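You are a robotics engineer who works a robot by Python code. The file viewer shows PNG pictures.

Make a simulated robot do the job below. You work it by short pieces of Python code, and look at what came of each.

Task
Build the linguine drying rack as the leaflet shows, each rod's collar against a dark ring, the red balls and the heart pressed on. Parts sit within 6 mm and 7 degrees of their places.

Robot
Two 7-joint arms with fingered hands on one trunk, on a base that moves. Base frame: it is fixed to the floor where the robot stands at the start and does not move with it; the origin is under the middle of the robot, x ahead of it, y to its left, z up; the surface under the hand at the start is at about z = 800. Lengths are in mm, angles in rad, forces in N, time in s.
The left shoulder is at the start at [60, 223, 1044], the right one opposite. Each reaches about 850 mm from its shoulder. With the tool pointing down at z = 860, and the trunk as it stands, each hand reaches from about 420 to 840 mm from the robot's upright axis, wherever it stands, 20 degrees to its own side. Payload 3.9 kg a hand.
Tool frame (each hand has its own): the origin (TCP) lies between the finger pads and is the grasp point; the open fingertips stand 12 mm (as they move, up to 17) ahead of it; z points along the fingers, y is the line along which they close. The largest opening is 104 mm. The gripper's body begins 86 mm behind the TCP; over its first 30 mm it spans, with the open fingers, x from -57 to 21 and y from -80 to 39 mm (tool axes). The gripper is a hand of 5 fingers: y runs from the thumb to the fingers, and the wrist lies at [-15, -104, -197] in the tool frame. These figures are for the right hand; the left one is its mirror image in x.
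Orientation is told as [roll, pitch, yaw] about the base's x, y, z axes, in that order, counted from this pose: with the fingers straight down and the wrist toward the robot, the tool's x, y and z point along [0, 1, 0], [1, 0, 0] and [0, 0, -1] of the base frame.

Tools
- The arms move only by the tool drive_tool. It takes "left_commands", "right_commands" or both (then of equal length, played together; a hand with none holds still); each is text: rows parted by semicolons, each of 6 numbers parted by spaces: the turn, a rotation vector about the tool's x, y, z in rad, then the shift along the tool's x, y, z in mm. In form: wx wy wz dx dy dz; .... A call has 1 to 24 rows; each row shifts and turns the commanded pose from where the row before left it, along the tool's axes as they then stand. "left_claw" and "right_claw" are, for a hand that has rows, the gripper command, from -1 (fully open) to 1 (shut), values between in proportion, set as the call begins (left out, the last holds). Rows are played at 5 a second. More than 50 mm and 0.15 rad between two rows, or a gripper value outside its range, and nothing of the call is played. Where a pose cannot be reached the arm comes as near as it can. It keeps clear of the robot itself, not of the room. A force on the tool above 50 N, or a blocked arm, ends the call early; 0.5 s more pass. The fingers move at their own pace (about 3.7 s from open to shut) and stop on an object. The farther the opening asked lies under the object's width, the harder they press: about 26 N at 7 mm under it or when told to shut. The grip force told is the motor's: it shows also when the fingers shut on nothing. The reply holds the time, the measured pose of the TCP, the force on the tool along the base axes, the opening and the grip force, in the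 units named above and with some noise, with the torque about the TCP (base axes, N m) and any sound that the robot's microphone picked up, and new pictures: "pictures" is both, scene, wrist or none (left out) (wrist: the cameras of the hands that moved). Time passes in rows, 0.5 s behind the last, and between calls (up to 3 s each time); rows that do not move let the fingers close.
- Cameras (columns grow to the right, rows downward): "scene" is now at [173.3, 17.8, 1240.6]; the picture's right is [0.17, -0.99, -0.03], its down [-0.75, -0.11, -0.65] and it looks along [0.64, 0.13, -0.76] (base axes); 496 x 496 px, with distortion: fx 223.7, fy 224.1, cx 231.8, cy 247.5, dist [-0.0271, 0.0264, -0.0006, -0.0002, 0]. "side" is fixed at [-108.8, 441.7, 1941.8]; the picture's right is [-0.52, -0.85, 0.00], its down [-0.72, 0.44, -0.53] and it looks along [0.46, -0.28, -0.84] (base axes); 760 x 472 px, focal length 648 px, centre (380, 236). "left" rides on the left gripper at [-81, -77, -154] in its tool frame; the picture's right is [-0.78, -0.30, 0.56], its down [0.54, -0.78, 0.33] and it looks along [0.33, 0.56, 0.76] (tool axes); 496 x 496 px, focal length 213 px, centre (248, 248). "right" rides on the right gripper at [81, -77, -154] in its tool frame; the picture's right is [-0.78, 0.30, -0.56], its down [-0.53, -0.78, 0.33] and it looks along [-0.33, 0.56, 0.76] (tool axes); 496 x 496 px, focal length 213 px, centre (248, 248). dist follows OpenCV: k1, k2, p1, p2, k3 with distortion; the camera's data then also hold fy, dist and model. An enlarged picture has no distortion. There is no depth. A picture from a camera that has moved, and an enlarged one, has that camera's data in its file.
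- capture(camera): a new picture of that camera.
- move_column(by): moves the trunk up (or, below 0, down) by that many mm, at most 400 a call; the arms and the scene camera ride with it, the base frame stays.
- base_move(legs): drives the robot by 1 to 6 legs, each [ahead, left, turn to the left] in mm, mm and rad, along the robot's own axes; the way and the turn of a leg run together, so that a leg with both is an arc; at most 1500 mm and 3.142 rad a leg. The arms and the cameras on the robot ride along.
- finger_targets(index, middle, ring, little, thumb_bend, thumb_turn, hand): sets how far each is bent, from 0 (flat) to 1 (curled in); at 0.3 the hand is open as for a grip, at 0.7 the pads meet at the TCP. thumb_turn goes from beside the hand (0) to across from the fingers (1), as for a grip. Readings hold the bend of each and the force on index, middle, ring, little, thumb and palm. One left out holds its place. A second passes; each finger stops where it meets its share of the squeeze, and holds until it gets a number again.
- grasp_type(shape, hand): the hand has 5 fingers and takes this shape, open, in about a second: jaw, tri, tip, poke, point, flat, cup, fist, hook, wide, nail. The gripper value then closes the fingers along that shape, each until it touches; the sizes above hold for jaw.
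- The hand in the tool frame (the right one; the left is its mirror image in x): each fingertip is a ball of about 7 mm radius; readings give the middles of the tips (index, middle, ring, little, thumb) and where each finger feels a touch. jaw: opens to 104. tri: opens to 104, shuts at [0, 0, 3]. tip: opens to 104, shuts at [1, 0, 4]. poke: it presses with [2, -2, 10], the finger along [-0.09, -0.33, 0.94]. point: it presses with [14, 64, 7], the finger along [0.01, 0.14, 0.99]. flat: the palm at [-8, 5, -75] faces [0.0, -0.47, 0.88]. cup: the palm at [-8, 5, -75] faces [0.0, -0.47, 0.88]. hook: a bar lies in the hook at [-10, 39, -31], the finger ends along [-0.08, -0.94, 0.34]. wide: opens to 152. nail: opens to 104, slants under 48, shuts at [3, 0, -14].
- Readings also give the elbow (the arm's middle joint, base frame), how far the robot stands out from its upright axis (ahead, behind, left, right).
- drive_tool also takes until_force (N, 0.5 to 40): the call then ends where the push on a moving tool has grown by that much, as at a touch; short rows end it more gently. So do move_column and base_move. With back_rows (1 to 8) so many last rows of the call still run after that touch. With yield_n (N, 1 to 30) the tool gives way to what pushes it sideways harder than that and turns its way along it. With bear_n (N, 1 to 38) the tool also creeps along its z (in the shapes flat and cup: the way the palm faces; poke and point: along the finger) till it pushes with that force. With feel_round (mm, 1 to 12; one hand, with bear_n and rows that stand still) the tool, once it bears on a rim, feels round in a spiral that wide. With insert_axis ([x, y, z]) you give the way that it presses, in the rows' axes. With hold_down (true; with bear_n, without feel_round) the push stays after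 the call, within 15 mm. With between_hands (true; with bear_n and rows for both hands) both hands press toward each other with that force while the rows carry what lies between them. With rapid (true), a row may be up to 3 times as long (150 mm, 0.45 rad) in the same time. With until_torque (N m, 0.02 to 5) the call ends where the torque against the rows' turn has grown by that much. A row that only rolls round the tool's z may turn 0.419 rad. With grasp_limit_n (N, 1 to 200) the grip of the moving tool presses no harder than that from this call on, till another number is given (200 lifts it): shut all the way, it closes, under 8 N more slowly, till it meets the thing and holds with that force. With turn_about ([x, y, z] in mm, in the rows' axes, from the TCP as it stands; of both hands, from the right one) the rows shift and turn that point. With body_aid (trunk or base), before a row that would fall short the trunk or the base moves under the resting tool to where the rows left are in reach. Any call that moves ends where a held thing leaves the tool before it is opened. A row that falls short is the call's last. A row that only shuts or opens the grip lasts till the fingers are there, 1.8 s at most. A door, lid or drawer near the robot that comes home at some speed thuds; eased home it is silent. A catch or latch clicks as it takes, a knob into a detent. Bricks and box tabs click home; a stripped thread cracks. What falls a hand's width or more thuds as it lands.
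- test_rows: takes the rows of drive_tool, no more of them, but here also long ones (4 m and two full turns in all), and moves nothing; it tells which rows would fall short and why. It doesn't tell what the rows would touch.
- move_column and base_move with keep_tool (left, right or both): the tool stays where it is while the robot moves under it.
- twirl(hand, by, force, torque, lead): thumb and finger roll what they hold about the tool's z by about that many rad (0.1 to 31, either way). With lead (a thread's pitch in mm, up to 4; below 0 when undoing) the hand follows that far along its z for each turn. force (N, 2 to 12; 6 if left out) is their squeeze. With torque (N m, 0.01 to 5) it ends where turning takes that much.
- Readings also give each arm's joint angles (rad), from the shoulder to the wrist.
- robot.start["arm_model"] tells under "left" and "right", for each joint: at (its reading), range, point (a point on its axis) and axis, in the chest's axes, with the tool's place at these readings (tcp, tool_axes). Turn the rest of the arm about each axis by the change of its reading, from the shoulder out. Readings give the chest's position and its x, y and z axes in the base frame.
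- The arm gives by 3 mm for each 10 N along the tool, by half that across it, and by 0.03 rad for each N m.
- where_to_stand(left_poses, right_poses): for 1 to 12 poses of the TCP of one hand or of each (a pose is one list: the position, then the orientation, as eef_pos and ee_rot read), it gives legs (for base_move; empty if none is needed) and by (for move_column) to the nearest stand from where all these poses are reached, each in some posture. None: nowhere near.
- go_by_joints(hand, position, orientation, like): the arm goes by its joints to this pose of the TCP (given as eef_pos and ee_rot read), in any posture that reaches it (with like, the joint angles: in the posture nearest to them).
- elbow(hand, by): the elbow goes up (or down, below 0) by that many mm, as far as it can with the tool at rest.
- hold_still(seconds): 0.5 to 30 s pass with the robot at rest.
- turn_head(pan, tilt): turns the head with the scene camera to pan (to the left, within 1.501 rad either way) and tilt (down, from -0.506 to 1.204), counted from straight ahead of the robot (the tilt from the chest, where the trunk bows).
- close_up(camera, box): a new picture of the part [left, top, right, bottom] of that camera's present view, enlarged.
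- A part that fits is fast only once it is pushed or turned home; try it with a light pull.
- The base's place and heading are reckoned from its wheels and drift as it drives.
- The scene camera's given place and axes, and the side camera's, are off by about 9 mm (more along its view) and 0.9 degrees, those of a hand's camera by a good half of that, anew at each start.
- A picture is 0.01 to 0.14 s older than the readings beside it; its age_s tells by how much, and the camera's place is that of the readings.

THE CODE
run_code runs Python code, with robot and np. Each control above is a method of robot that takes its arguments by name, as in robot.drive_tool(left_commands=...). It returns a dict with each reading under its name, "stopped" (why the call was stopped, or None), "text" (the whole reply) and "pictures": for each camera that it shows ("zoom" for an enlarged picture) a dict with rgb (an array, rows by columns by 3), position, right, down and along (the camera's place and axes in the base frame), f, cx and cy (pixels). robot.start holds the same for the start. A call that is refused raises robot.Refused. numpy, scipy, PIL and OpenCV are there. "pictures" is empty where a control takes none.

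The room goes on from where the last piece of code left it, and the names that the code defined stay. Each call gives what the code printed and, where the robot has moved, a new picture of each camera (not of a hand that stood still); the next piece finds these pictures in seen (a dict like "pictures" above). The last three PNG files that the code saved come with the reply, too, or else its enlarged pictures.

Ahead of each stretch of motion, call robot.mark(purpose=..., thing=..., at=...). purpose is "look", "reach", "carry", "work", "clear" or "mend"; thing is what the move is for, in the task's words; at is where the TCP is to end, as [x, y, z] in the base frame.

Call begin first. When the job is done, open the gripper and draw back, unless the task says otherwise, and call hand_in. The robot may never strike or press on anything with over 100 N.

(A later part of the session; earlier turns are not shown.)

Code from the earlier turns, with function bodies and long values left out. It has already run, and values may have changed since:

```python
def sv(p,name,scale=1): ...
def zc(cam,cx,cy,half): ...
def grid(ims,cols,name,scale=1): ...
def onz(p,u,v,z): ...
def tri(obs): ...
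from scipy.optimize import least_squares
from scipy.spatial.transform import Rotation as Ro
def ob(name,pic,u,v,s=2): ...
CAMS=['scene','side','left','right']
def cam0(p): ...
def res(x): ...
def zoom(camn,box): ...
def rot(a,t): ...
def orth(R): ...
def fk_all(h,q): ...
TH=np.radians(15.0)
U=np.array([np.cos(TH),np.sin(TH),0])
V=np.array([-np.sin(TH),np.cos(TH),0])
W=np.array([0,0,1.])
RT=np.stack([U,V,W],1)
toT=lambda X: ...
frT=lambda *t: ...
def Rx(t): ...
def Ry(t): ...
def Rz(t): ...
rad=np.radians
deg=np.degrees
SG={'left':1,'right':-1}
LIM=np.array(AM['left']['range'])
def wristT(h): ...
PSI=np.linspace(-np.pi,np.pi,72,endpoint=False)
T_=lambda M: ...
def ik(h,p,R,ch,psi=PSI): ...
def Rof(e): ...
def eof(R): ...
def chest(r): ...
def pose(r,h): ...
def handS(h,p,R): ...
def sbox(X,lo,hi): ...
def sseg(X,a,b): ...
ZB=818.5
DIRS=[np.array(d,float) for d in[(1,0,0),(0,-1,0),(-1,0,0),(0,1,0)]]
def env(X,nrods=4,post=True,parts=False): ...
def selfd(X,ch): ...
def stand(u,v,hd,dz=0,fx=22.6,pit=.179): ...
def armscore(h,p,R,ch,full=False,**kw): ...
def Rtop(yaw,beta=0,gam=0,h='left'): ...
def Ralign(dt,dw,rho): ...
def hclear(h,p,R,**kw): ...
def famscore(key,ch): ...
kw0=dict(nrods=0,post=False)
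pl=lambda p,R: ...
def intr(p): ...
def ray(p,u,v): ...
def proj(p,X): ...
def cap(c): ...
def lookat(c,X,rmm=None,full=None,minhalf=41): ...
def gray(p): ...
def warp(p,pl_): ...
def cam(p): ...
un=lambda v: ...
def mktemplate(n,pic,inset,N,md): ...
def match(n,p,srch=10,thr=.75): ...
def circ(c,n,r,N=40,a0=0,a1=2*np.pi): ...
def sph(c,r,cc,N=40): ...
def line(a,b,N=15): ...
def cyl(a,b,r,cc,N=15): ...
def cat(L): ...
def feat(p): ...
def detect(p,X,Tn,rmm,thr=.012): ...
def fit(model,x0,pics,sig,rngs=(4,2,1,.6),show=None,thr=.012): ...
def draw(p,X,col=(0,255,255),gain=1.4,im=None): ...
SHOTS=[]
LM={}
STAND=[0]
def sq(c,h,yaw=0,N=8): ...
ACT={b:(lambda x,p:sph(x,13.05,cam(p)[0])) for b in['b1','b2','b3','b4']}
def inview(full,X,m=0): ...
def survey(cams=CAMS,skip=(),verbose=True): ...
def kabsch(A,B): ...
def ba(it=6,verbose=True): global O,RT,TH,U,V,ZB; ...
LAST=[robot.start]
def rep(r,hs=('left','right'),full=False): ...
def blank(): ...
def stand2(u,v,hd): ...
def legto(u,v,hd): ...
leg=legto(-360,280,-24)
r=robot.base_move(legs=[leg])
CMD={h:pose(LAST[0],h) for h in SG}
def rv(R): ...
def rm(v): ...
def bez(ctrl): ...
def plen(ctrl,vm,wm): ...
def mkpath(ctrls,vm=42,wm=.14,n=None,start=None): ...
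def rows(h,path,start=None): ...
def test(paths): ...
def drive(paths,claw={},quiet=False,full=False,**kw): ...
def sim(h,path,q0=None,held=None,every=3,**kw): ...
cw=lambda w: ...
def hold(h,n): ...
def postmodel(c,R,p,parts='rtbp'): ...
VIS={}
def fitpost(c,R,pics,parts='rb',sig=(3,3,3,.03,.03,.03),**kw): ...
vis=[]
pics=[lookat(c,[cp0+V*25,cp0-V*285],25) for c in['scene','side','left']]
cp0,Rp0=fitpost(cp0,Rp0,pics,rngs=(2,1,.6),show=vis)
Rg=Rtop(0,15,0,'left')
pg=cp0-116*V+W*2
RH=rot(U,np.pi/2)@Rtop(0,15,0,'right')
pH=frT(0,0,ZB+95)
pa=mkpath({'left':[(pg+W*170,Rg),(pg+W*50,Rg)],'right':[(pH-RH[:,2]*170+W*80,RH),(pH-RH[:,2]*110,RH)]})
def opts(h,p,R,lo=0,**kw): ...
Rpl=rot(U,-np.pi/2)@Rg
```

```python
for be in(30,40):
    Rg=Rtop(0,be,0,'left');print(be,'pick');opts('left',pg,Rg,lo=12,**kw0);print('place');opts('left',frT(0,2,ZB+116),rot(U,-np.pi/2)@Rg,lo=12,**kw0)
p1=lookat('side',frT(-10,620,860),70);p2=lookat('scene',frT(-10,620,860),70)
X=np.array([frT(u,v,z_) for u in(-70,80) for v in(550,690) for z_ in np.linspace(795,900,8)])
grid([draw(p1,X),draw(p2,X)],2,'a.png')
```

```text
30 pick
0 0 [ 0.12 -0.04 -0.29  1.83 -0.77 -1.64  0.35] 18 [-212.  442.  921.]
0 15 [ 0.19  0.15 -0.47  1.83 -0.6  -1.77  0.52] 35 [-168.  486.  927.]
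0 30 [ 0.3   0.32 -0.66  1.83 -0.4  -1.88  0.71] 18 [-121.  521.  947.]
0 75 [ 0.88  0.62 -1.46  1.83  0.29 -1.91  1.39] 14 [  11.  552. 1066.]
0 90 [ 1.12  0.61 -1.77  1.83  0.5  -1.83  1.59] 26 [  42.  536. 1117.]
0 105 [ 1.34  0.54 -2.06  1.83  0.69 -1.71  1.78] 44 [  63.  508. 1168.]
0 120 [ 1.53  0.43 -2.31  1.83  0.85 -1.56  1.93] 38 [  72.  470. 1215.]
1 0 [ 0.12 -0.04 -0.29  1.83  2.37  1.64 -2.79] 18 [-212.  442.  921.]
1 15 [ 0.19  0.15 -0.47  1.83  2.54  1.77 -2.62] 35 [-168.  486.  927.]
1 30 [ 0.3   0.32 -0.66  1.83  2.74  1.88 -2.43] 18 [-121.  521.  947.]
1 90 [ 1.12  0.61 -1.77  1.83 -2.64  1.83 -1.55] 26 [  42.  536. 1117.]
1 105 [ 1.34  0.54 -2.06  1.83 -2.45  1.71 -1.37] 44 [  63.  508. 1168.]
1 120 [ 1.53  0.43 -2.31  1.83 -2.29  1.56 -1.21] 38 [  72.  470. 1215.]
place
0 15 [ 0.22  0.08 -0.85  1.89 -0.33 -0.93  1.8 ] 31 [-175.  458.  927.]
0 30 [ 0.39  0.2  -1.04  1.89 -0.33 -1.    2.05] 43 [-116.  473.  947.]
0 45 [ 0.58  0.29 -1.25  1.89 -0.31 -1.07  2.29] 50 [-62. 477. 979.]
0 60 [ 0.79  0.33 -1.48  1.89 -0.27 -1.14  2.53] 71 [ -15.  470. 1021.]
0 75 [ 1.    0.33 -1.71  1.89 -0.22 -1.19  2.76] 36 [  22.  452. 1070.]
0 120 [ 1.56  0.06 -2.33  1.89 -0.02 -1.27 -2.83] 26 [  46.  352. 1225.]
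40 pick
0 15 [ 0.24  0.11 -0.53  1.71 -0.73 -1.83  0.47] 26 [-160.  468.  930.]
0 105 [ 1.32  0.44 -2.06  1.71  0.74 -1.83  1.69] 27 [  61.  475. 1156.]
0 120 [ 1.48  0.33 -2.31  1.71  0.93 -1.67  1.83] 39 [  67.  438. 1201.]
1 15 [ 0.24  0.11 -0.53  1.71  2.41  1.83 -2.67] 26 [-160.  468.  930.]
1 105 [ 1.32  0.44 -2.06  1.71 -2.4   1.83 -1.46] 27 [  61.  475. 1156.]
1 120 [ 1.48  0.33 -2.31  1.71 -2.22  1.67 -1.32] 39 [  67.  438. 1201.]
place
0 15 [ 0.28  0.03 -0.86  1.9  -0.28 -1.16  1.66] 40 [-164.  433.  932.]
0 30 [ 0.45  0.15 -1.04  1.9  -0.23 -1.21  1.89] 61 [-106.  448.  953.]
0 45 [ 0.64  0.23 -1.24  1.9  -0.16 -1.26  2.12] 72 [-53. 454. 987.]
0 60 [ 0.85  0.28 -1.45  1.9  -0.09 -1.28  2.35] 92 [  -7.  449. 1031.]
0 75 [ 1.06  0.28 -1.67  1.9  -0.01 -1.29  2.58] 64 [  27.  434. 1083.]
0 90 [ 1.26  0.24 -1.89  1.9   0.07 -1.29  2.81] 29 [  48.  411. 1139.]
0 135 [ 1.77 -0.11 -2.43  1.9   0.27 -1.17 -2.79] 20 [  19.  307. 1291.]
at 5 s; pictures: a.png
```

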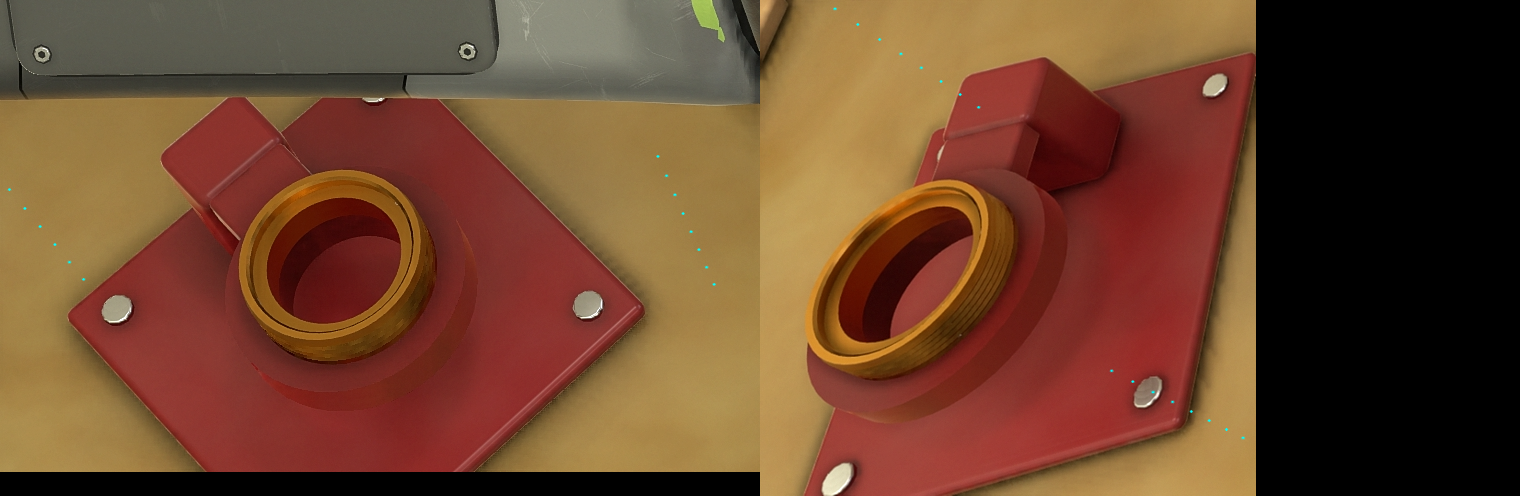

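```python
print('press top',toT(tri([(p1,337,250),(p2,137,272)])[0]))
def mark(purpose,thing,p): robot.mark(purpose=purpose,thing=thing,at=[round(float(x),1) for x in p])
Rg=Rtop(0,28,0,'left');pg=frT(111.7,339.8,832.5);Rpl=rot(U,-np.pi/2)@Rg
pa=mkpath({'left':[(pg+W*170,Rg),(pg+W*50,Rg)]})
ppl=frT(0,1,ZB+116+32)
pb=mkpath({'left':[(pg+W*170,Rg),(frT(30,130,1060),Rpl),(ppl+W*50,Rpl),(ppl,Rpl)]},start={'left':(pg,Rg)})
test({'left':pa['left'][1::2]+[(pg,Rg)]+pb['left'][1::2]+pb['left'][-1:]})
heldpost=((np.linspace(cp0+22*V,cp0-280*V,20)-pg)@Rg,20)
sim('left',pa['left']+[(pg,Rg)]+pb['left'],held=heldpost,**kw0)
mark('reach','post',pg)
r=drive(pa,{'left':cw(48)},full=True);print(r['left_elbow'])
```

```text
press top [-20.4  634.44 893.62]
every row is in reach
left fingertips at the last pose, as now bent (base frame): [[661.0, -97.0, 977.0], [660.0, -90.0, 962.0], [658.0, -78.0, 949.0], [649.0, -56.0, 944.0], [547.0, -124.0, 972.0]]
0 T [ 127.  424. 1196.] q [ 1.2   1.19 -0.54  2.18  1.3  -1.83  0.78] dq 0.16 arm 26 hand wall 200 held leaf 158
3 T [ 119.  380. 1081.] q [ 1.39  1.03 -1.22  2.29  0.94 -1.89  1.2 ] dq 0.20 arm 17 hand leaf 166 held leaf 144
6 T [113. 348. 962.] q [ 1.56  0.74 -1.89  2.12  0.83 -1.83  1.64] dq 0.15 arm 27 hand leaf 111 held press 73
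9 T [112. 340. 882.] q [ 1.38  0.63 -1.94  1.95  0.7  -1.8   1.71] dq 0.03 arm 32 hand leaf 73 held press 59
12 T [107. 329. 893.] q [ 1.41  0.65 -1.94  2.    0.72 -1.76  1.76] dq 0.10 arm 37 hand leaf 83 held table 66
15 T [ 84. 266. 971.] q [ 1.61  0.72 -1.88  2.22  0.81 -1.58  2.  ] dq 0.09 arm 45 hand leaf 144 held table 91
18 T [  58.  192. 1008.] q [ 1.64  0.71 -1.88  2.3   0.65 -1.38  2.33] dq 0.12 arm 31 hand leaf 180 held table 84
21 T [  28.   99. 1020.] q [ 1.46  0.57 -1.85  2.26  0.25 -1.3   2.7 ] dq 0.16 arm 38 hand base 179 held base 65
24 T [  1.   4. 983.] q [ 1.13  0.34 -1.74  1.98 -0.15 -1.25  2.81] dq 0.10 arm 29 hand base 122 held base 2
25 T [ -0.   1. 971.] q [ 1.11  0.33 -1.76  1.95 -0.17 -1.23  2.83] dq 0.03 arm 26 hand base 110 held base -10
left err T [-0.27  0.73  0.7 ] deg [-0.1  -0.06 -0.12]
t 8.1 stopped: None []
left T [111.43 340.53 883.2 ] rot [ 0.49 -0.    0.26] F [ 0.74  0.42 -0.2 ] M [-0.03  0.01  0.02] w 47.2 g 0.0 
   q [1.292, 0.654, -1.829, 1.962, 0.635, -1.85, 1.651] ff [0.0, 0.0, 0.0, 0.0, 0.1, 0.0]
   tips [[-5.2, 30.4, 4.1], [10.6, 30.7, 4.0], [27.0, 31.8, -0.1], [43.0, 34.1, -11.9], [0.4, -32.3, 4.0]] []
[515.5, 433.4, 1163.1]
at 8 s; pictures: scene, left, side
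```

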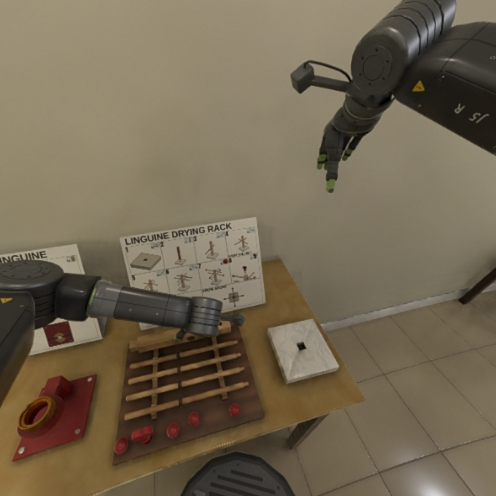

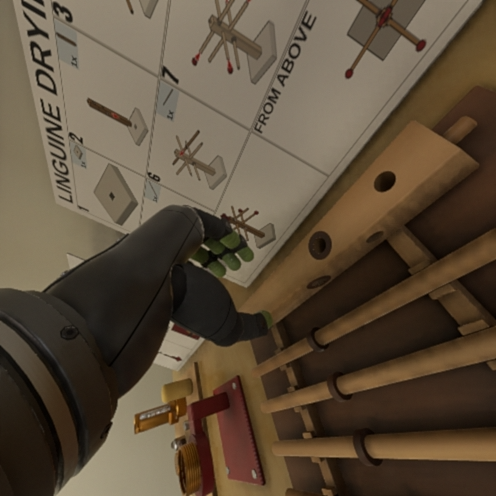

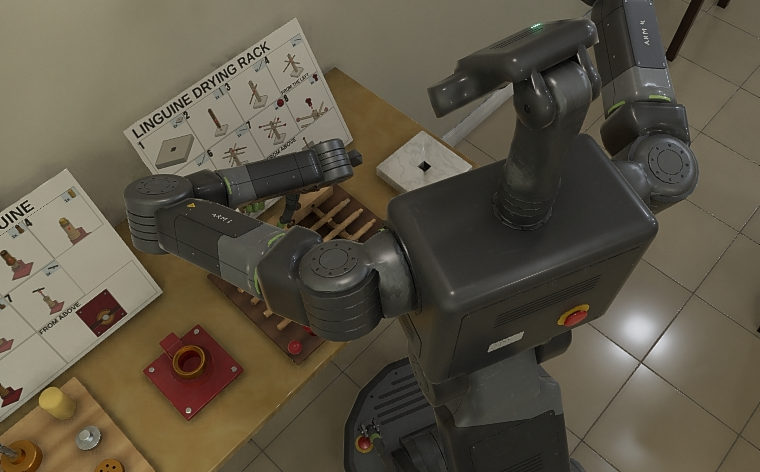

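```python
survey(['left'])
def tighten():
    for s in SHOTS:
        if not s.get('t'): s['obs']=[(n,a,b,sg*(.4 if n[0]!='F' else 1)) for n,a,b,sg in s['obs']];s['t']=1
tighten();ba()
for n in['b1','b2','b3','b4','h1','h2','h4']:print(n,toT(LM[n]))
def tipsW(h,r=None):
    r=r or LAST[0];p,R=pose(r,h);return p+np.array(r[h+'_fingertips'])@R.T
def drawtips(p,h,im=None): return draw(p,np.concatenate([sph(t,7.5,cam(p)[0],16)[0] for t in tipsW(h)]),im=im)
p=lookat('left',tipsW('left'),25);p2=lookat('side',tipsW('left'),25);p3=lookat('right',tipsW('right'),25);p4=lookat('scene',tipsW('right'),25)
grid([drawtips(p,'left'),drawtips(p2,'left'),drawtips(p3,'right'),drawtips(p4,'right')],2,'a.png',1.25)
```

```text
left {'L': 11, 'M': 0} ['h1']
med res 0.24 out [('right', 3, 'M07')] shot noise 0.64 0.001
scene [ -1.56 -11.19   8.92] [-0.65 -0.88  0.15] [-0.08  0.07  0.05] +- [1.28 1.61 1.12]
side [ 2.75 -5.35  0.82] [ 0.07 -0.14 -0.13] [-0.02 -0.26 -0.51] +- [2.05 1.74 3.11]
left [-0.2   0.77 -6.2 ] [-0.18 -0.11 -0.27] [-0.01 -0.02  0.06] +- [1.3  1.34 0.95]
right [  3.98   4.   -10.25] [-0.61 -0.1  -0.05] [ 0.03 -0.22 -0.14] +- [1.3  1.48 1.07]
S [ 601.3  -106.93  828.59] +- [1.51 1.05 1.27] TH 15.18 stands [[ 2.75 -0.53  0.19]]
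b1 [-100.8   223.13  818.38]
b2 [-95.4  319.55 818.59]
b3 [-104.48  368.62  818.52]
b4 [-102.6   478.76  818.22]
h1 [ 95.39 305.41 836.61]
h2 [111.47 275.35 852.8 ]
h4 [111.4  215.23 852.77]
at 8 s; pictures: a.png
```

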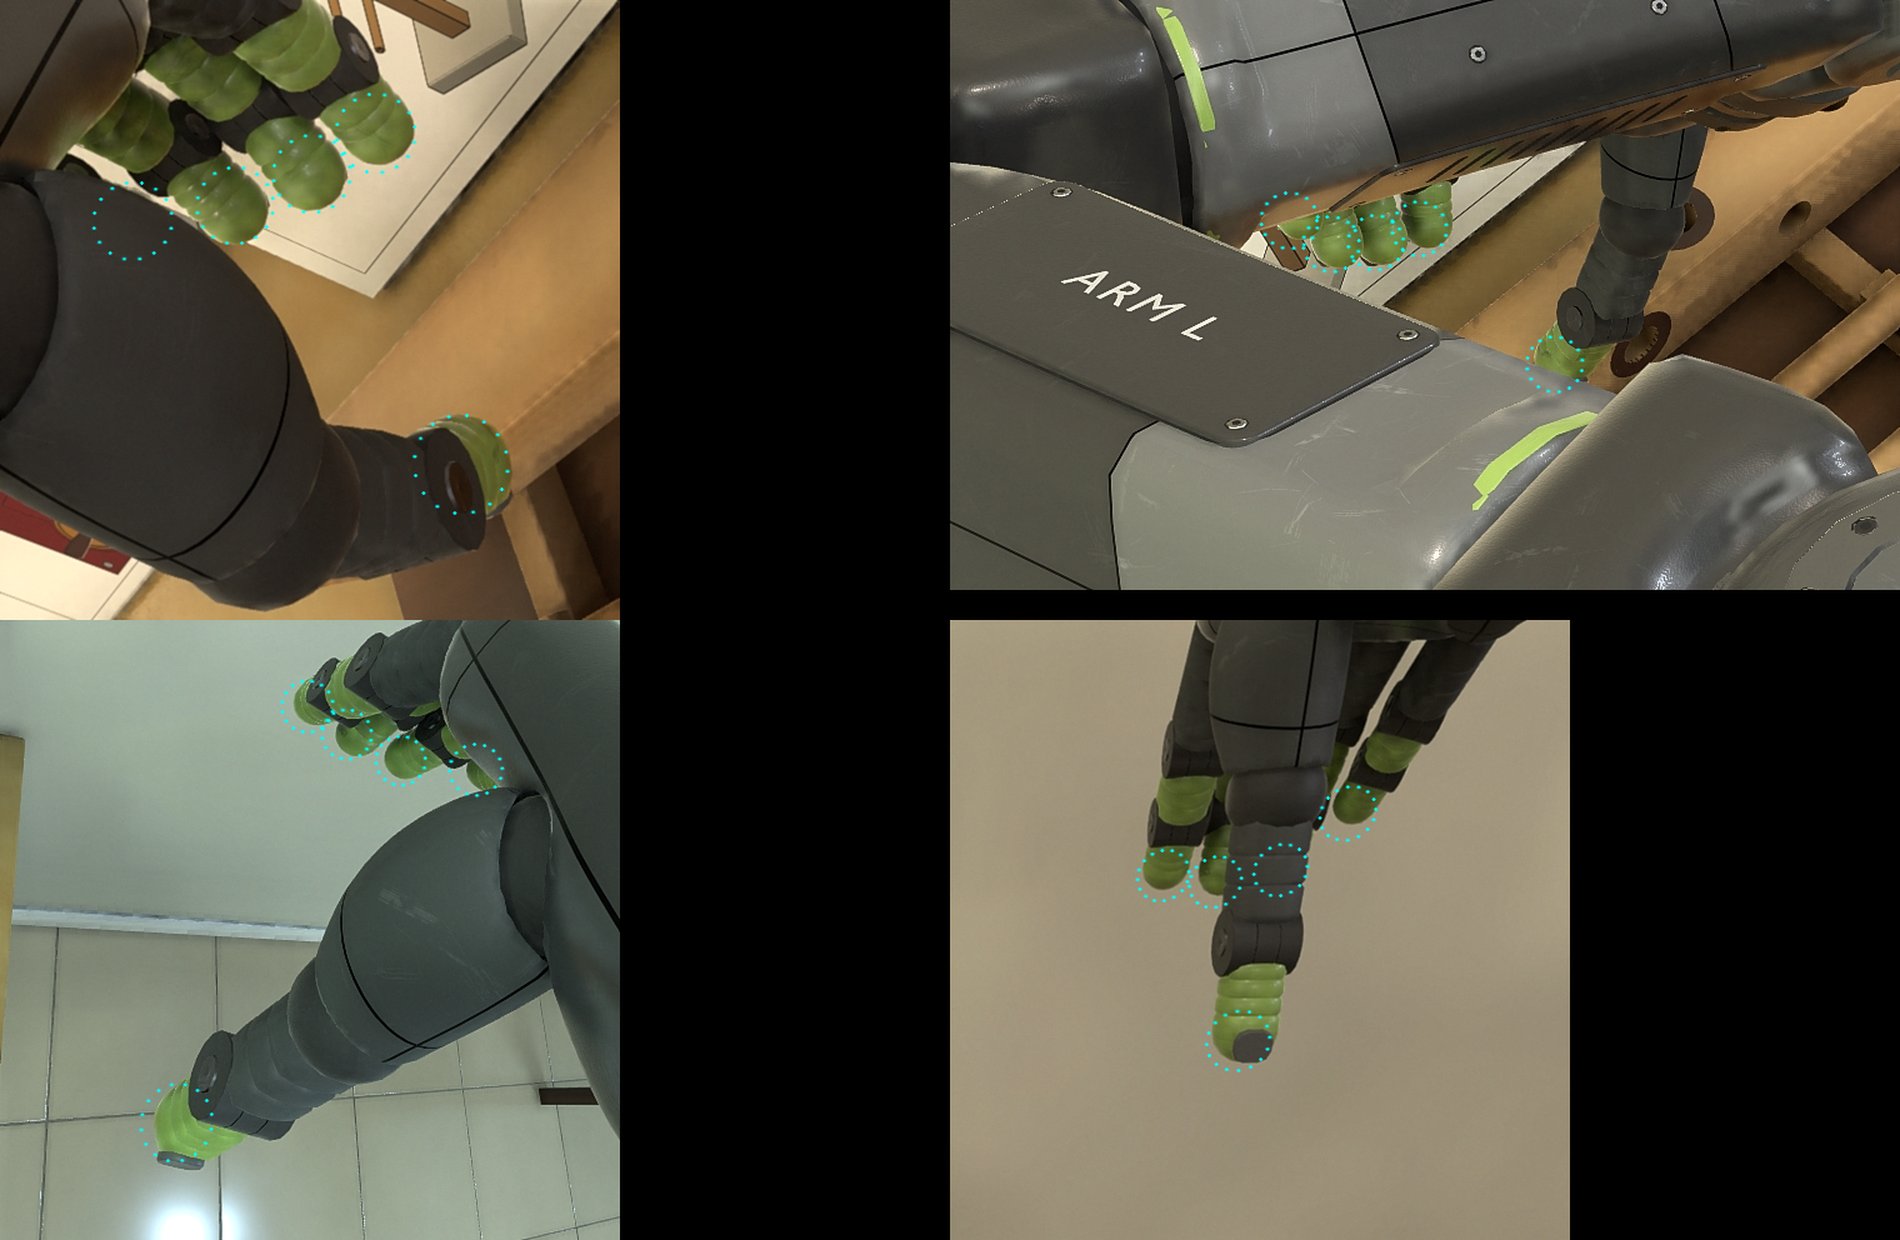

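```python
SHOTS.pop();survey(['left'])
RH=rot(U,np.pi/2)@Rtop(0,20,0,'right');pH=frT(0,0,ZB+95);ppre=pH-RH[:,2]*90
sc,q=armscore('right',ppre,RH,chest(LAST[0]),**kw0);print(sc,q)
def byj(h,p,R,like=None):
    kw=dict(like=[float(x) for x in like]) if like is not None else {}
    r=robot.go_by_joints(hand=h,position=[float(x) for x in p],orientation=[float(x) for x in eof(R)],**kw)
    CMD[h]=(p,R) if not r['stopped'] else pose(r,h);rep(r,[h]);m=pose(r,h);print('err',(m[0]-p)@RT,deg(rv(m[1]@R.T))@RT);return r
mark('reach','post (to steady it)',ppre)
r=byj('right',ppre,RH,like=[.54,.5,-.2,1.1,1.9,-1.4,-.15])
survey(['right']);tighten();ba()
for n in['b1','b2','b3','b4','h1','h2','h4']:print(n,toT(LM[n]))
blank()
```

```text
left {'L': 11, 'M': 0} ['h2', 'h1', 'h4']
116.4857820401179 [ 0.49  0.67 -0.39  1.27  2.04 -1.23 -0.11]
t 14.1 stopped: None []
right T [ -0.45 -84.92 953.3 ] rot [ 1.22 -0.    0.26] F [ 0.93 -0.77  0.8 ] M [-0.    0.02 -0.05] w 103.9 g 0.1 
   q [0.436, 0.51, -0.113, 1.265, 1.782, -1.403, -0.052] ff [0.0, 0.0, 0.0, 0.0, 0.0, 0.0]
err [-0.45 -0.35 -1.07] [ 0.02 -0.11 -0.06]
right {'L': 27, 'M': 0} ['b1', 'b2', 'b3', 'h2', 'h4']
med res 0.24 out [('right', 9, 'M07')] shot noise 0.81 0.0014
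scene [-3.68 -9.04  9.82] [-0.64 -0.79  0.32] [-0.08  0.06  0.01] +- [0.58 1.24 0.85]
side [ 0.08 -3.79  3.11] [ 0.03 -0.07  0.07] [-0.05 -0.16 -0.5 ] +- [1.12 1.54 2.86]
left [ 0.31  2.39 -4.76] [-0.1  -0.12 -0.1 ] [-0.02  0.03 -0.02] +- [0.78 1.1  0.58]
right [  1.59   5.66 -10.2 ] [-0.74 -0.1   0.12] [ 0.08 -0.14 -0.07] +- [0.67 1.29 0.6 ]
S [ 599.25 -104.74  827.16] +- [1.34 0.39 0.56] TH 14.98 stands [[3.16 0.53 0.17]]
b1 [-100.66  222.79  817.28]
b2 [-95.23 319.   817.41]
b3 [-104.27  367.99  817.39]
b4 [-102.41  477.97  817.16]
h1 [ 95.24 304.91 835.45]
h2 [111.32 274.87 851.57]
h4 [111.23 214.84 851.47]
at 14 s; pictures: scene, right, side, z.png
```

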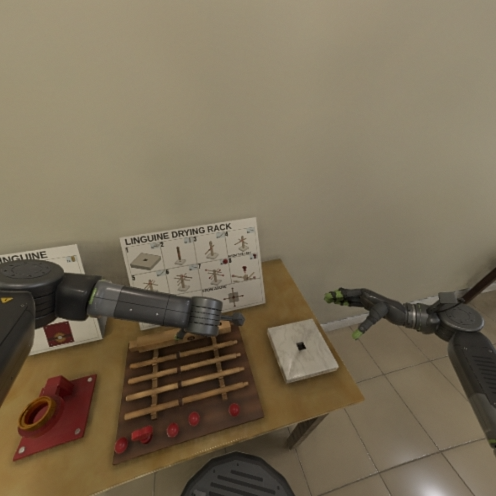

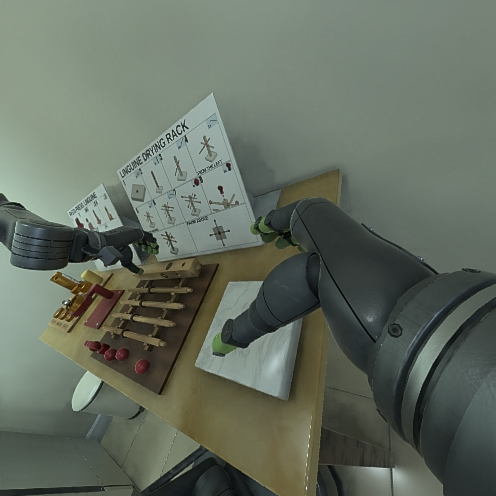

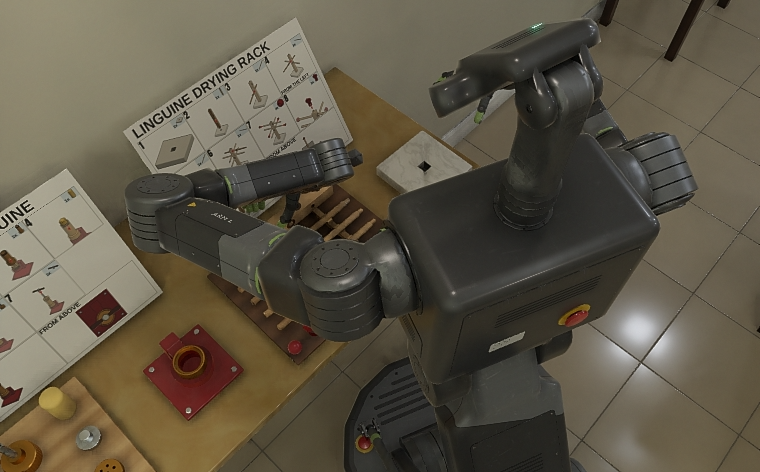

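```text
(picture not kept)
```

```python
def touch(h,r=None):
    r=r or LAST[0];print([l for l in r['text'].split('\n') if 'touch' in l and l.startswith(h)])
cp0=LM['h2']-16*W+180*V;Rp0=rot(U,np.pi/2)@RT
Rg=Rtop(0,28,0,'left');pg=cp0-116*V-2*W
mark('reach','post',pg)
r=drive(mkpath({'left':[(pg,Rg)]},vm=16),{'left':cw(41)})
if not r['stopped'] and np.linalg.norm(r['left_force'])<3:
    r=drive({'left':hold('left',4)},{'left':1},full=True);print(r['text'])
```

```text
left err T [-1.3   0.16  1.63] deg [-0.04 -0.23 -0.03]
t 15.4 stopped: None []
left T [110.02 339.03 835.2 ] rot [ 0.49 -0.    0.26] F [0.21 0.77 0.2 ] M [ 0.03  0.01 -0.01] w 41.1 g 0.0 
   q [1.199, 0.623, -1.869, 1.874, 0.555, -1.784, 1.686] ff [0.0, 0.0, 0.0, 0.0, 0.0, 0.0]
left err T [-1.15  0.33  1.73] deg [-0.04 -0.11 -0.03]
t 17.2 stopped: None []
left T [110.17 339.19 835.3 ] rot [ 0.49 -0.    0.26] F [-0.86  0.64  0.  ] M [-0.    0.03 -0.07] w 25.9 g 25.5 
   q [1.199, 0.625, -1.869, 1.876, 0.555, -1.782, 1.684] ff [12.5, 6.5, 4.1, 0.0, 23.6, 0.0]
   tips [[-5.4, 21.6, 4.0], [11.9, 21.3, 3.0], [28.7, 19.8, -0.1], [41.5, 18.3, -11.7], [-0.6, -20.0, 1.7]] [('left_touch', [[-5.3, 17.2, 4.0], [10.9, 15.6, 3.8], [27.4, 15.8, 0.2], None, [-1.3, -14.6, 3.1]])]
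clock: 17.2
left_eef_pos: [618.0, 251.4, 835.3]
left_ee_rot: [0.488, -0.002, 0.261]
left_force: [-1.0, 0.4, 0.0]
left_mean force: [0.28, 0.27, -0.01]
left_torque: [-0.01, 0.03, -0.07]
left_grip_width: 25.9
left_grip_force: 25.5
left_shape: jaw
left_bend: [0.59, 0.6, 0.6, 0.63, 0.6, 1.0]
left_finger forces: [12.5, 6.5, 4.1, 0.0, 23.6, 0.0]
left_fingertips: [[-5.4, 21.6, 4.0], [11.9, 21.3, 3.0], [28.7, 19.8, -0.1], [41.5, 18.3, -11.7], [-0.6, -20.0, 1.7]]
left_touch: [[-5.3, 17.2, 4.0], [10.9, 15.6, 3.8], [27.4, 15.8, 0.2], -, [-1.3, -14.6, 3.1]]
left_joint angles: [1.199, 0.625, -1.869, 1.876, 0.555, -1.782, 1.684]
left_elbow: [511.5, 425.2, 1137.6]
right_eef_pos: [623.3, -189.2, 953.3]
right_ee_rot: [1.222, -0.002, 0.264]
right_force: [-0.2, -0.4, 0.6]
right_mean force: [-0.08, 0.03, -0.01]
right_torque: [0.02, 0.0, -0.04]
right_grip_width: 103.9
right_grip_force: 0.1
right_shape: jaw
right_bend: [0.3, 0.3, 0.3, 0.3, 0.3, 0.97]
right_finger forces: [0.0, 0.0, 0.0, 0.0, 0.0, 0.0]
right_fingertips: [[5.7, 57.2, 2.3], [-10.6, 59.1, 4.2], [-28.8, 59.4, -0.4], [-42.7, 57.5, -18.9], [-0.1, -59.2, 1.9]]
right_joint angles: [0.438, 0.51, -0.113, 1.264, 1.782, -1.403, -0.054]
right_elbow: [279.4, -327.6, 992.6]
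left joints allow a turn about the tool's z of: [4.363, -1.396]
trunk travel left (down, up): [-358.0, 33.0]
robot x, y, heading: [189.4, 71.3, -0.15]
stands out: [559.0, 328.0, 469.0, 460.0]
chest position: [159.8, 73.2, 1244.9]
chest axes: [[0.9884, -0.1521, -0.0061], [0.1521, 0.9884, 0.0003], [0.006, -0.0013, 1.0]]
head pan, tilt: [0.171, 0.684]
at 17 s; pictures: scene, left, side
```

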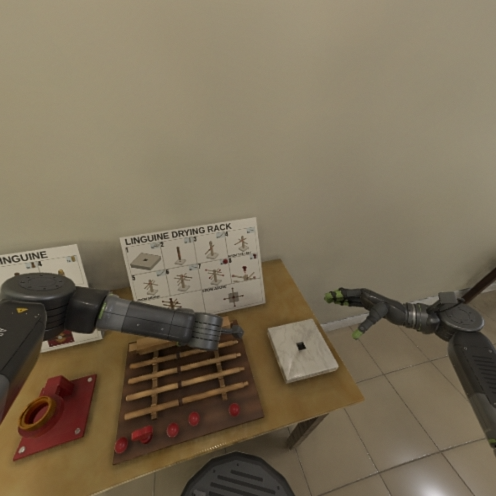

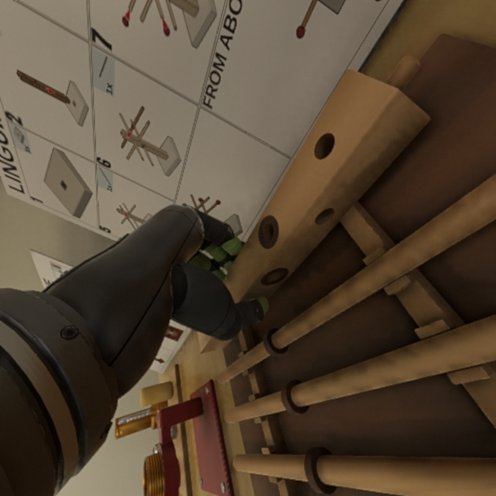

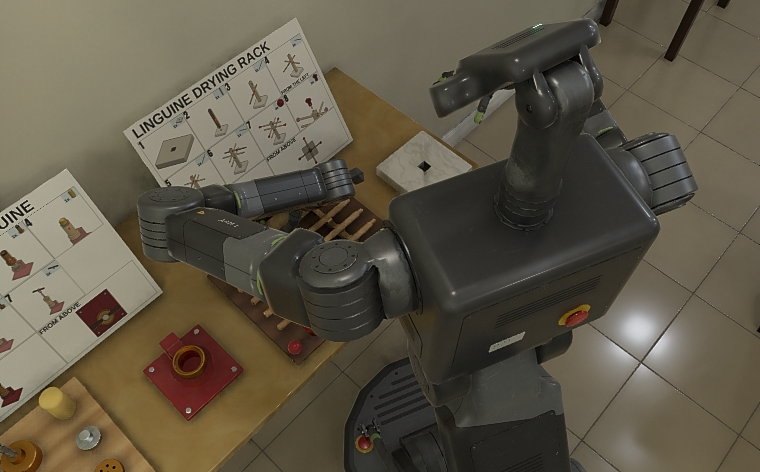

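```python
for n in['h1','h2','h4']: ACT.pop(n,None)
pt,Rt=pose(LAST[0],'left');INH=((cp0-pt)@Rt,Rt.T@Rp0)
def toolfor(c,R,inh): Rt=R@inh[1].T;return c-Rt@inh[0],Rt
ppl,Rpl=toolfor(frT(0,0,ZB+22+14),RT,INH)
pb=mkpath({'left':[(pg+W*90,Rg),(pg+W*170,Rg),(frT(30,130,1075),Rpl),(ppl+W*55,Rpl),(ppl,Rpl)]},vm=32,wm=.11)
heldpost=((np.linspace(cp0+8*V,cp0-280*V,20)-pg)@Rg,16)
sim('left',pb['left'],held=heldpost,**kw0);test(pb)
mark('carry','post',ppl-W*36)
r=drive(pb,full=True);print(toT(r['left_elbow']))
```

```text
0 T [111. 339. 849.] q [ 1.22  0.64 -1.86  1.9   0.57 -1.79  1.67] dq 0.02 arm 32 hand table 48 held table 40
3 T [103. 316. 936.] q [ 1.42  0.72 -1.8   2.1   0.74 -1.81  1.73] dq 0.07 arm 29 hand leaf 108 held press 99
6 T [ 84. 266. 985.] q [ 1.54  0.76 -1.76  2.24  0.81 -1.66  1.92] dq 0.07 arm 41 hand leaf 150 held table 120
9 T [  65.  210. 1012.] q [ 1.57  0.76 -1.75  2.31  0.73 -1.49  2.16] dq 0.09 arm 30 hand leaf 178 held table 115
12 T [  43.  145. 1027.] q [ 1.53  0.68 -1.79  2.33  0.5  -1.36  2.46] dq 0.11 arm 28 hand leaf 197 held table 106
15 T [  18.   66. 1027.] q [ 1.45  0.5  -1.87  2.23  0.15 -1.31  2.82] dq 0.13 arm 28 hand base 172 held base 62
18 T [ -1.   1. 988.] q [ 1.13  0.35 -1.74  2.01 -0.15 -1.26  2.81] dq 0.10 arm 28 hand base 123 held base 21
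19 T [ -1.  -0. 979.] q [ 1.12  0.34 -1.75  1.99 -0.17 -1.25  2.83] dq 0.02 arm 26 hand base 114 held base 12
every row is in reach
left fingertips at the last pose, as now bent (base frame): [[619.0, -107.0, 983.0], [617.0, -98.0, 969.0], [614.0, -88.0, 956.0], [607.0, -72.0, 949.0], [579.0, -114.0, 980.0]]
left err T [-1.73 -1.4   2.76] deg [ 0.1  -0.09 -0.08]
t 22.3 stopped: None []
left T [ -2.88  -1.67 981.6 ] rot [-1.08 -0.    0.26] F [-0.71 -0.33 -1.2 ] M [ 0.   -0.02  0.  ] w 25.2 g 26.5 
   q [0.915, 0.342, -1.538, 1.99, -0.208, -1.225, 2.601] ff [12.5, 7.6, 4.0, 0.0, 23.8, 0.0]
   tips [[-5.1, 22.5, 3.4], [11.1, 20.4, 2.3], [28.3, 20.8, -0.1], [41.5, 18.3, -11.7], [-0.5, -19.4, 1.4]] [('left_touch', [[-6.1, 18.0, 4.1], [11.1, 17.2, 2.5], [27.9, 15.8, 0.3], None, [-0.1, -14.9, 2.1]])]
[  10.32  456.59 1051.9 ]
at 22 s; pictures: scene, left, side
```

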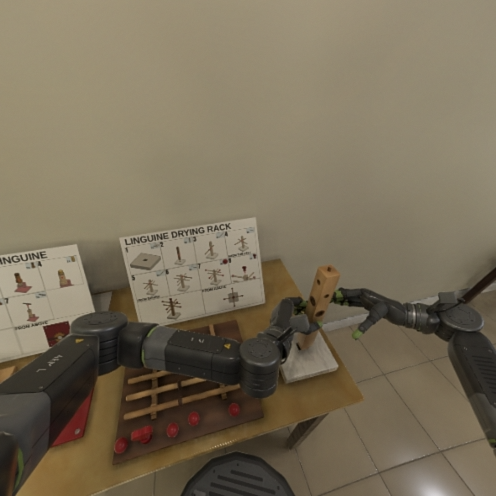

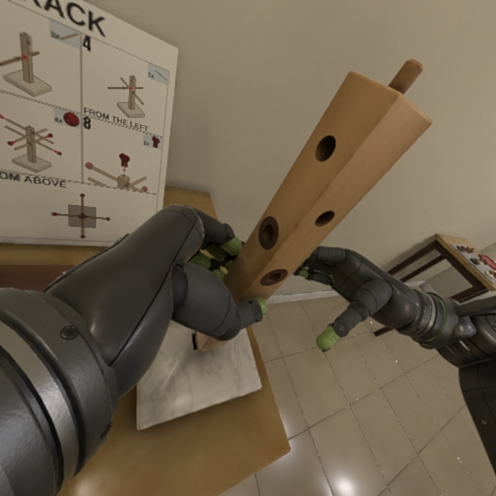

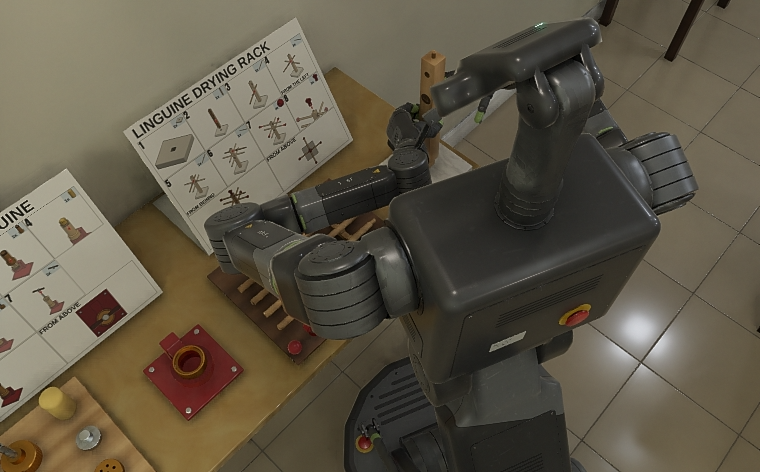

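```python
survey(['left','scene'],skip=['S']);tighten();ba()
pt,Rt=pose(LAST[0],'left');c1,R1=pt+Rt@INH[0],Rt@INH[1]
vis=[];pics=[lookat(c,[c1-W*40,c1+W*285],20) for c in['scene','side','left','right']]
c2,R2=fitpost(c1,R1,pics,parts='rbp',rngs=(3,2,1,.6),show=vis);print(toT(c1),toT(c2),deg(rv(R2@RT.T))@RT,fit.q,'tenon',toT(c2-22*R2[:,2]))
sqr=lambda v:v if v.shape[1]==496 else v[:,132:628]
grid([sqr(v) for v in vis],2,'a.png',1.5)
def tenonX(c,R): return np.concatenate([line(c+R@[a*11,b*11,-22],c+R@[a*11,b*11,0],6)[0] for a in(-1,1) for b in(-1,1)])
pz=[lookat(c,[c1-W*25],30) for c in['scene','side','left']]
grid([sqr(draw(p,sq(LM['S'],11.3)[0],(255,255,0),im=draw(p,tenonX(c2,R2)))) for p in pz],3,'b.png',1.3)
```

```text
left {'L': 12, 'M': 0} []
scene {'L': 29, 'M': 0} ['b1', 'b2', 'b3', 'b4']
med res 0.23 out [('right', 3, 'M07'), ('right', 9, 'M07')] shot noise 0.8 0.0015
scene [-3.81 -9.69  9.63] [-0.66 -0.79  0.29] [-0.06  0.07  0.  ] +- [0.5  0.81 0.8 ]
side [-0.34 -4.29  3.08] [ 0.03 -0.06  0.03] [-0.05 -0.13 -0.5 ] +- [1.01 1.29 2.81]
left [-0.2   2.18 -4.7 ] [-0.14 -0.1  -0.13] [-0.01  0.02 -0.03] +- [0.47 0.78 0.54]
right [  1.57   4.86 -10.29] [-0.75 -0.1   0.08] [ 0.08 -0.13 -0.09] +- [0.47 0.84 0.58]
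S [ 599.74 -104.66  827.6 ] +- [0.94 0.38 0.39] TH 15.01 stands [[3.25 0.33 0.17]]
[ -2.05  -1.15 865.93] [ -5.14  -1.44 865.73] [-0.25  1.61 -0.32] (516, 0.32) tenon [ -5.75  -1.54 843.74]
at 22 s; pictures: a.png, b.png
```

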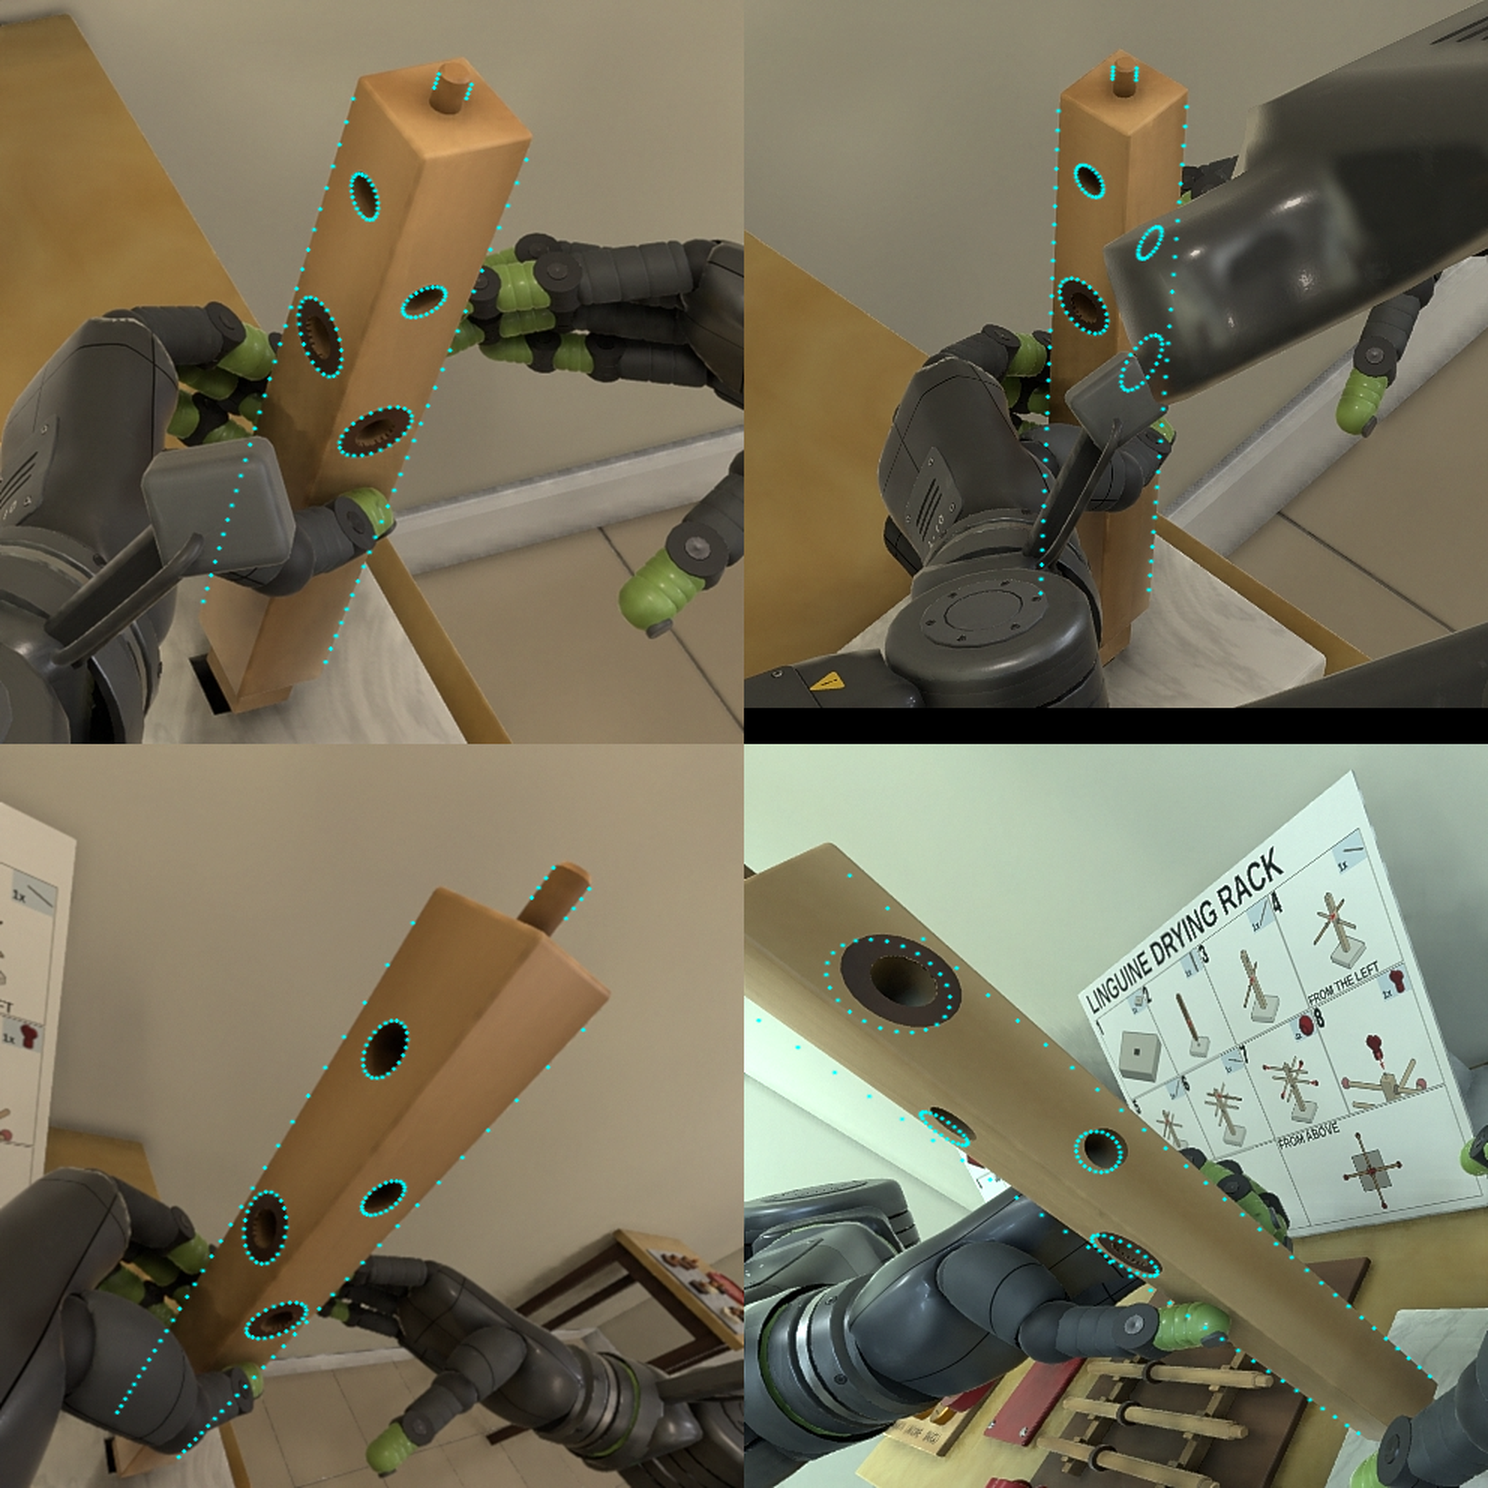

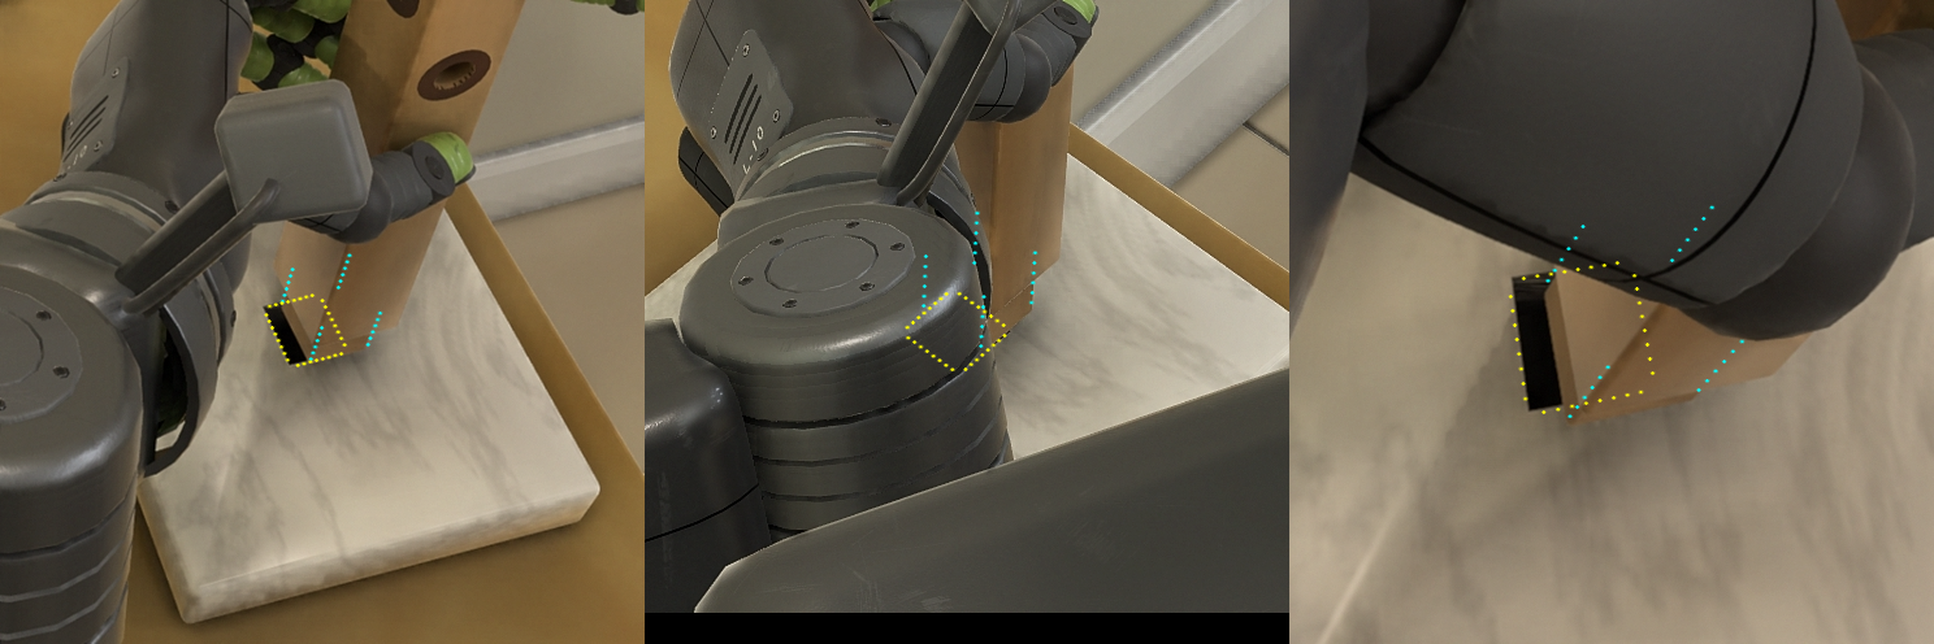

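```python
def pick_dk(p):
    for s in SHOTS[::-1]:
        if s['cam']==p['cam'] and np.linalg.norm(s['pose'][0]-p['position'])<1e-6: p['dk']=s.get('d',0);return p
    return p
def look(c,X,rmm,**kw): return pick_dk(lookat(c,X,rmm,**kw))
# add post features as landmarks for calibration
survey(['right','side'],skip=['S','b1','b2','b3','b4'])
feats={}
for c in CAMS:
    full=cap(c);sh=[s for s in SHOTS if s['cam']==c][-1]
    for i,d in enumerate(DIRS):
        for sgn,r_ in((-1,11.45),(1,6.25)):
            X=c2+R2@(sgn*d*16+[0,0,150+30*i]);n=R2@d*sgn
            if un(cam(full)[0]-X)@n<.2 or not inview(full,X,8) or (c=='side' and i in(0,2)): continue
            p=look(c,X,20);x=fit(lambda x,p:circ(x,n,r_),X,[p],[3,3,3],rngs=(3.5,2,1,.6) if c=='right' else (1.5,1,.6))
            print(c,i,sgn,(x-X)@RT,fit.q)
            if fit.q[1]<.12: feats[c,i,sgn]=(p,*proj(p,x))
def rs(x,use):
    out=[]
    for (c,i,sgn),(p,u,v) in feats.items():
        if c not in use: continue
        X=c2+x[:3]+rm(x[3:6]/100)@R2@(sgn*DIRS[i]*(16+x[6])+[0,0,150+30*i]);cc,d=ray(p,u,v);out+=list(np.cross(d,np.cross(X-cc,d))@RT)
    return np.r_[out,x[6]*2]
for use in(['scene','side','left'],CAMS):
    s=least_squares(rs,np.zeros(7),args=(use,));print(toT(c2+s.x[:3]),deg(rv(rm(s.x[3:6]/100)@R2@RT.T))@RT,s.x[6]);print(rs(s.x,CAMS)[:-1].reshape(-1,3).T)
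blank()
```

```text
right {'L': 23, 'M': 0} []
side {'L': 27, 'M': 0} []
scene 0 -1 [-0.38 -0.11 -0.33] (40, 0.09)
scene 1 -1 [-0.12 -0.01 -0.11] (40, 0.08)
scene 2 1 [ 0.97 -1.35 -1.4 ] (40, 0.07)
scene 3 1 [ 0.91 -1.12 -0.89] (40, 0.01)
side 1 -1 [-0.78  0.45  0.14] (40, 0.08)
side 3 1 [ 0.03 -0.51 -0.39] (40, 0.0)
left 0 -1 [-0.56 -0.04  0.15] (40, 0.08)
left 1 -1 [-0.56  0.07  0.18] (40, 0.08)
left 2 1 [ 0.54 -1.08 -0.44] (40, 0.03)
left 3 1 [ 0.16 -0.61 -0.38] (40, 0.03)
right 0 -1 [ 0.93 -2.26 -0.11] (40, 0.11)
right 1 1 [ 1.65 -1.54 -0.79] (40, 0.02)
right 2 1 [-0.77  0.73 -4.38] (26, 0.36)
right 3 -1 [ 2.35 -1.83 -0.89] (40, 0.03)
[ -6.82  -0.23 865.43] [0.19 2.12 0.58] 0.015472281744993821
[[ 0.06 -0.23 -0.05 -0.14  0.13  0.18  0.05 -0.04 -0.03  0.08 -1.76 -1.73 -1.85]
 [-0.06 -0.07 -0.03  0.05 -0.13 -0.03  0.13  0.1  -0.    0.05  0.7   0.85  0.81]
 [ 0.07 -0.1  -0.01 -0.14  0.17  0.14 -0.09 -0.15 -0.03  0.13  0.37  0.43  0.35]]
[ -5.72   0.22 864.9 ] [0.45 2.07 2.98] 0.12805363620780608
[[ 0.49 -0.17  0.23 -0.19  0.21  0.17  0.47 -0.03  0.1  -0.02 -0.75 -0.25 -0.26]
 [-0.34  0.01 -0.43 -0.03  0.01 -0.05  0.08  0.25  0.07  0.03  0.16  0.09  0.15]
 [ 0.46 -0.11  0.43 -0.12  0.12  0.15  0.21 -0.29  0.   -0.21 -0.26 -0.11 -0.27]]
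at 22 s; pictures: z.png
```

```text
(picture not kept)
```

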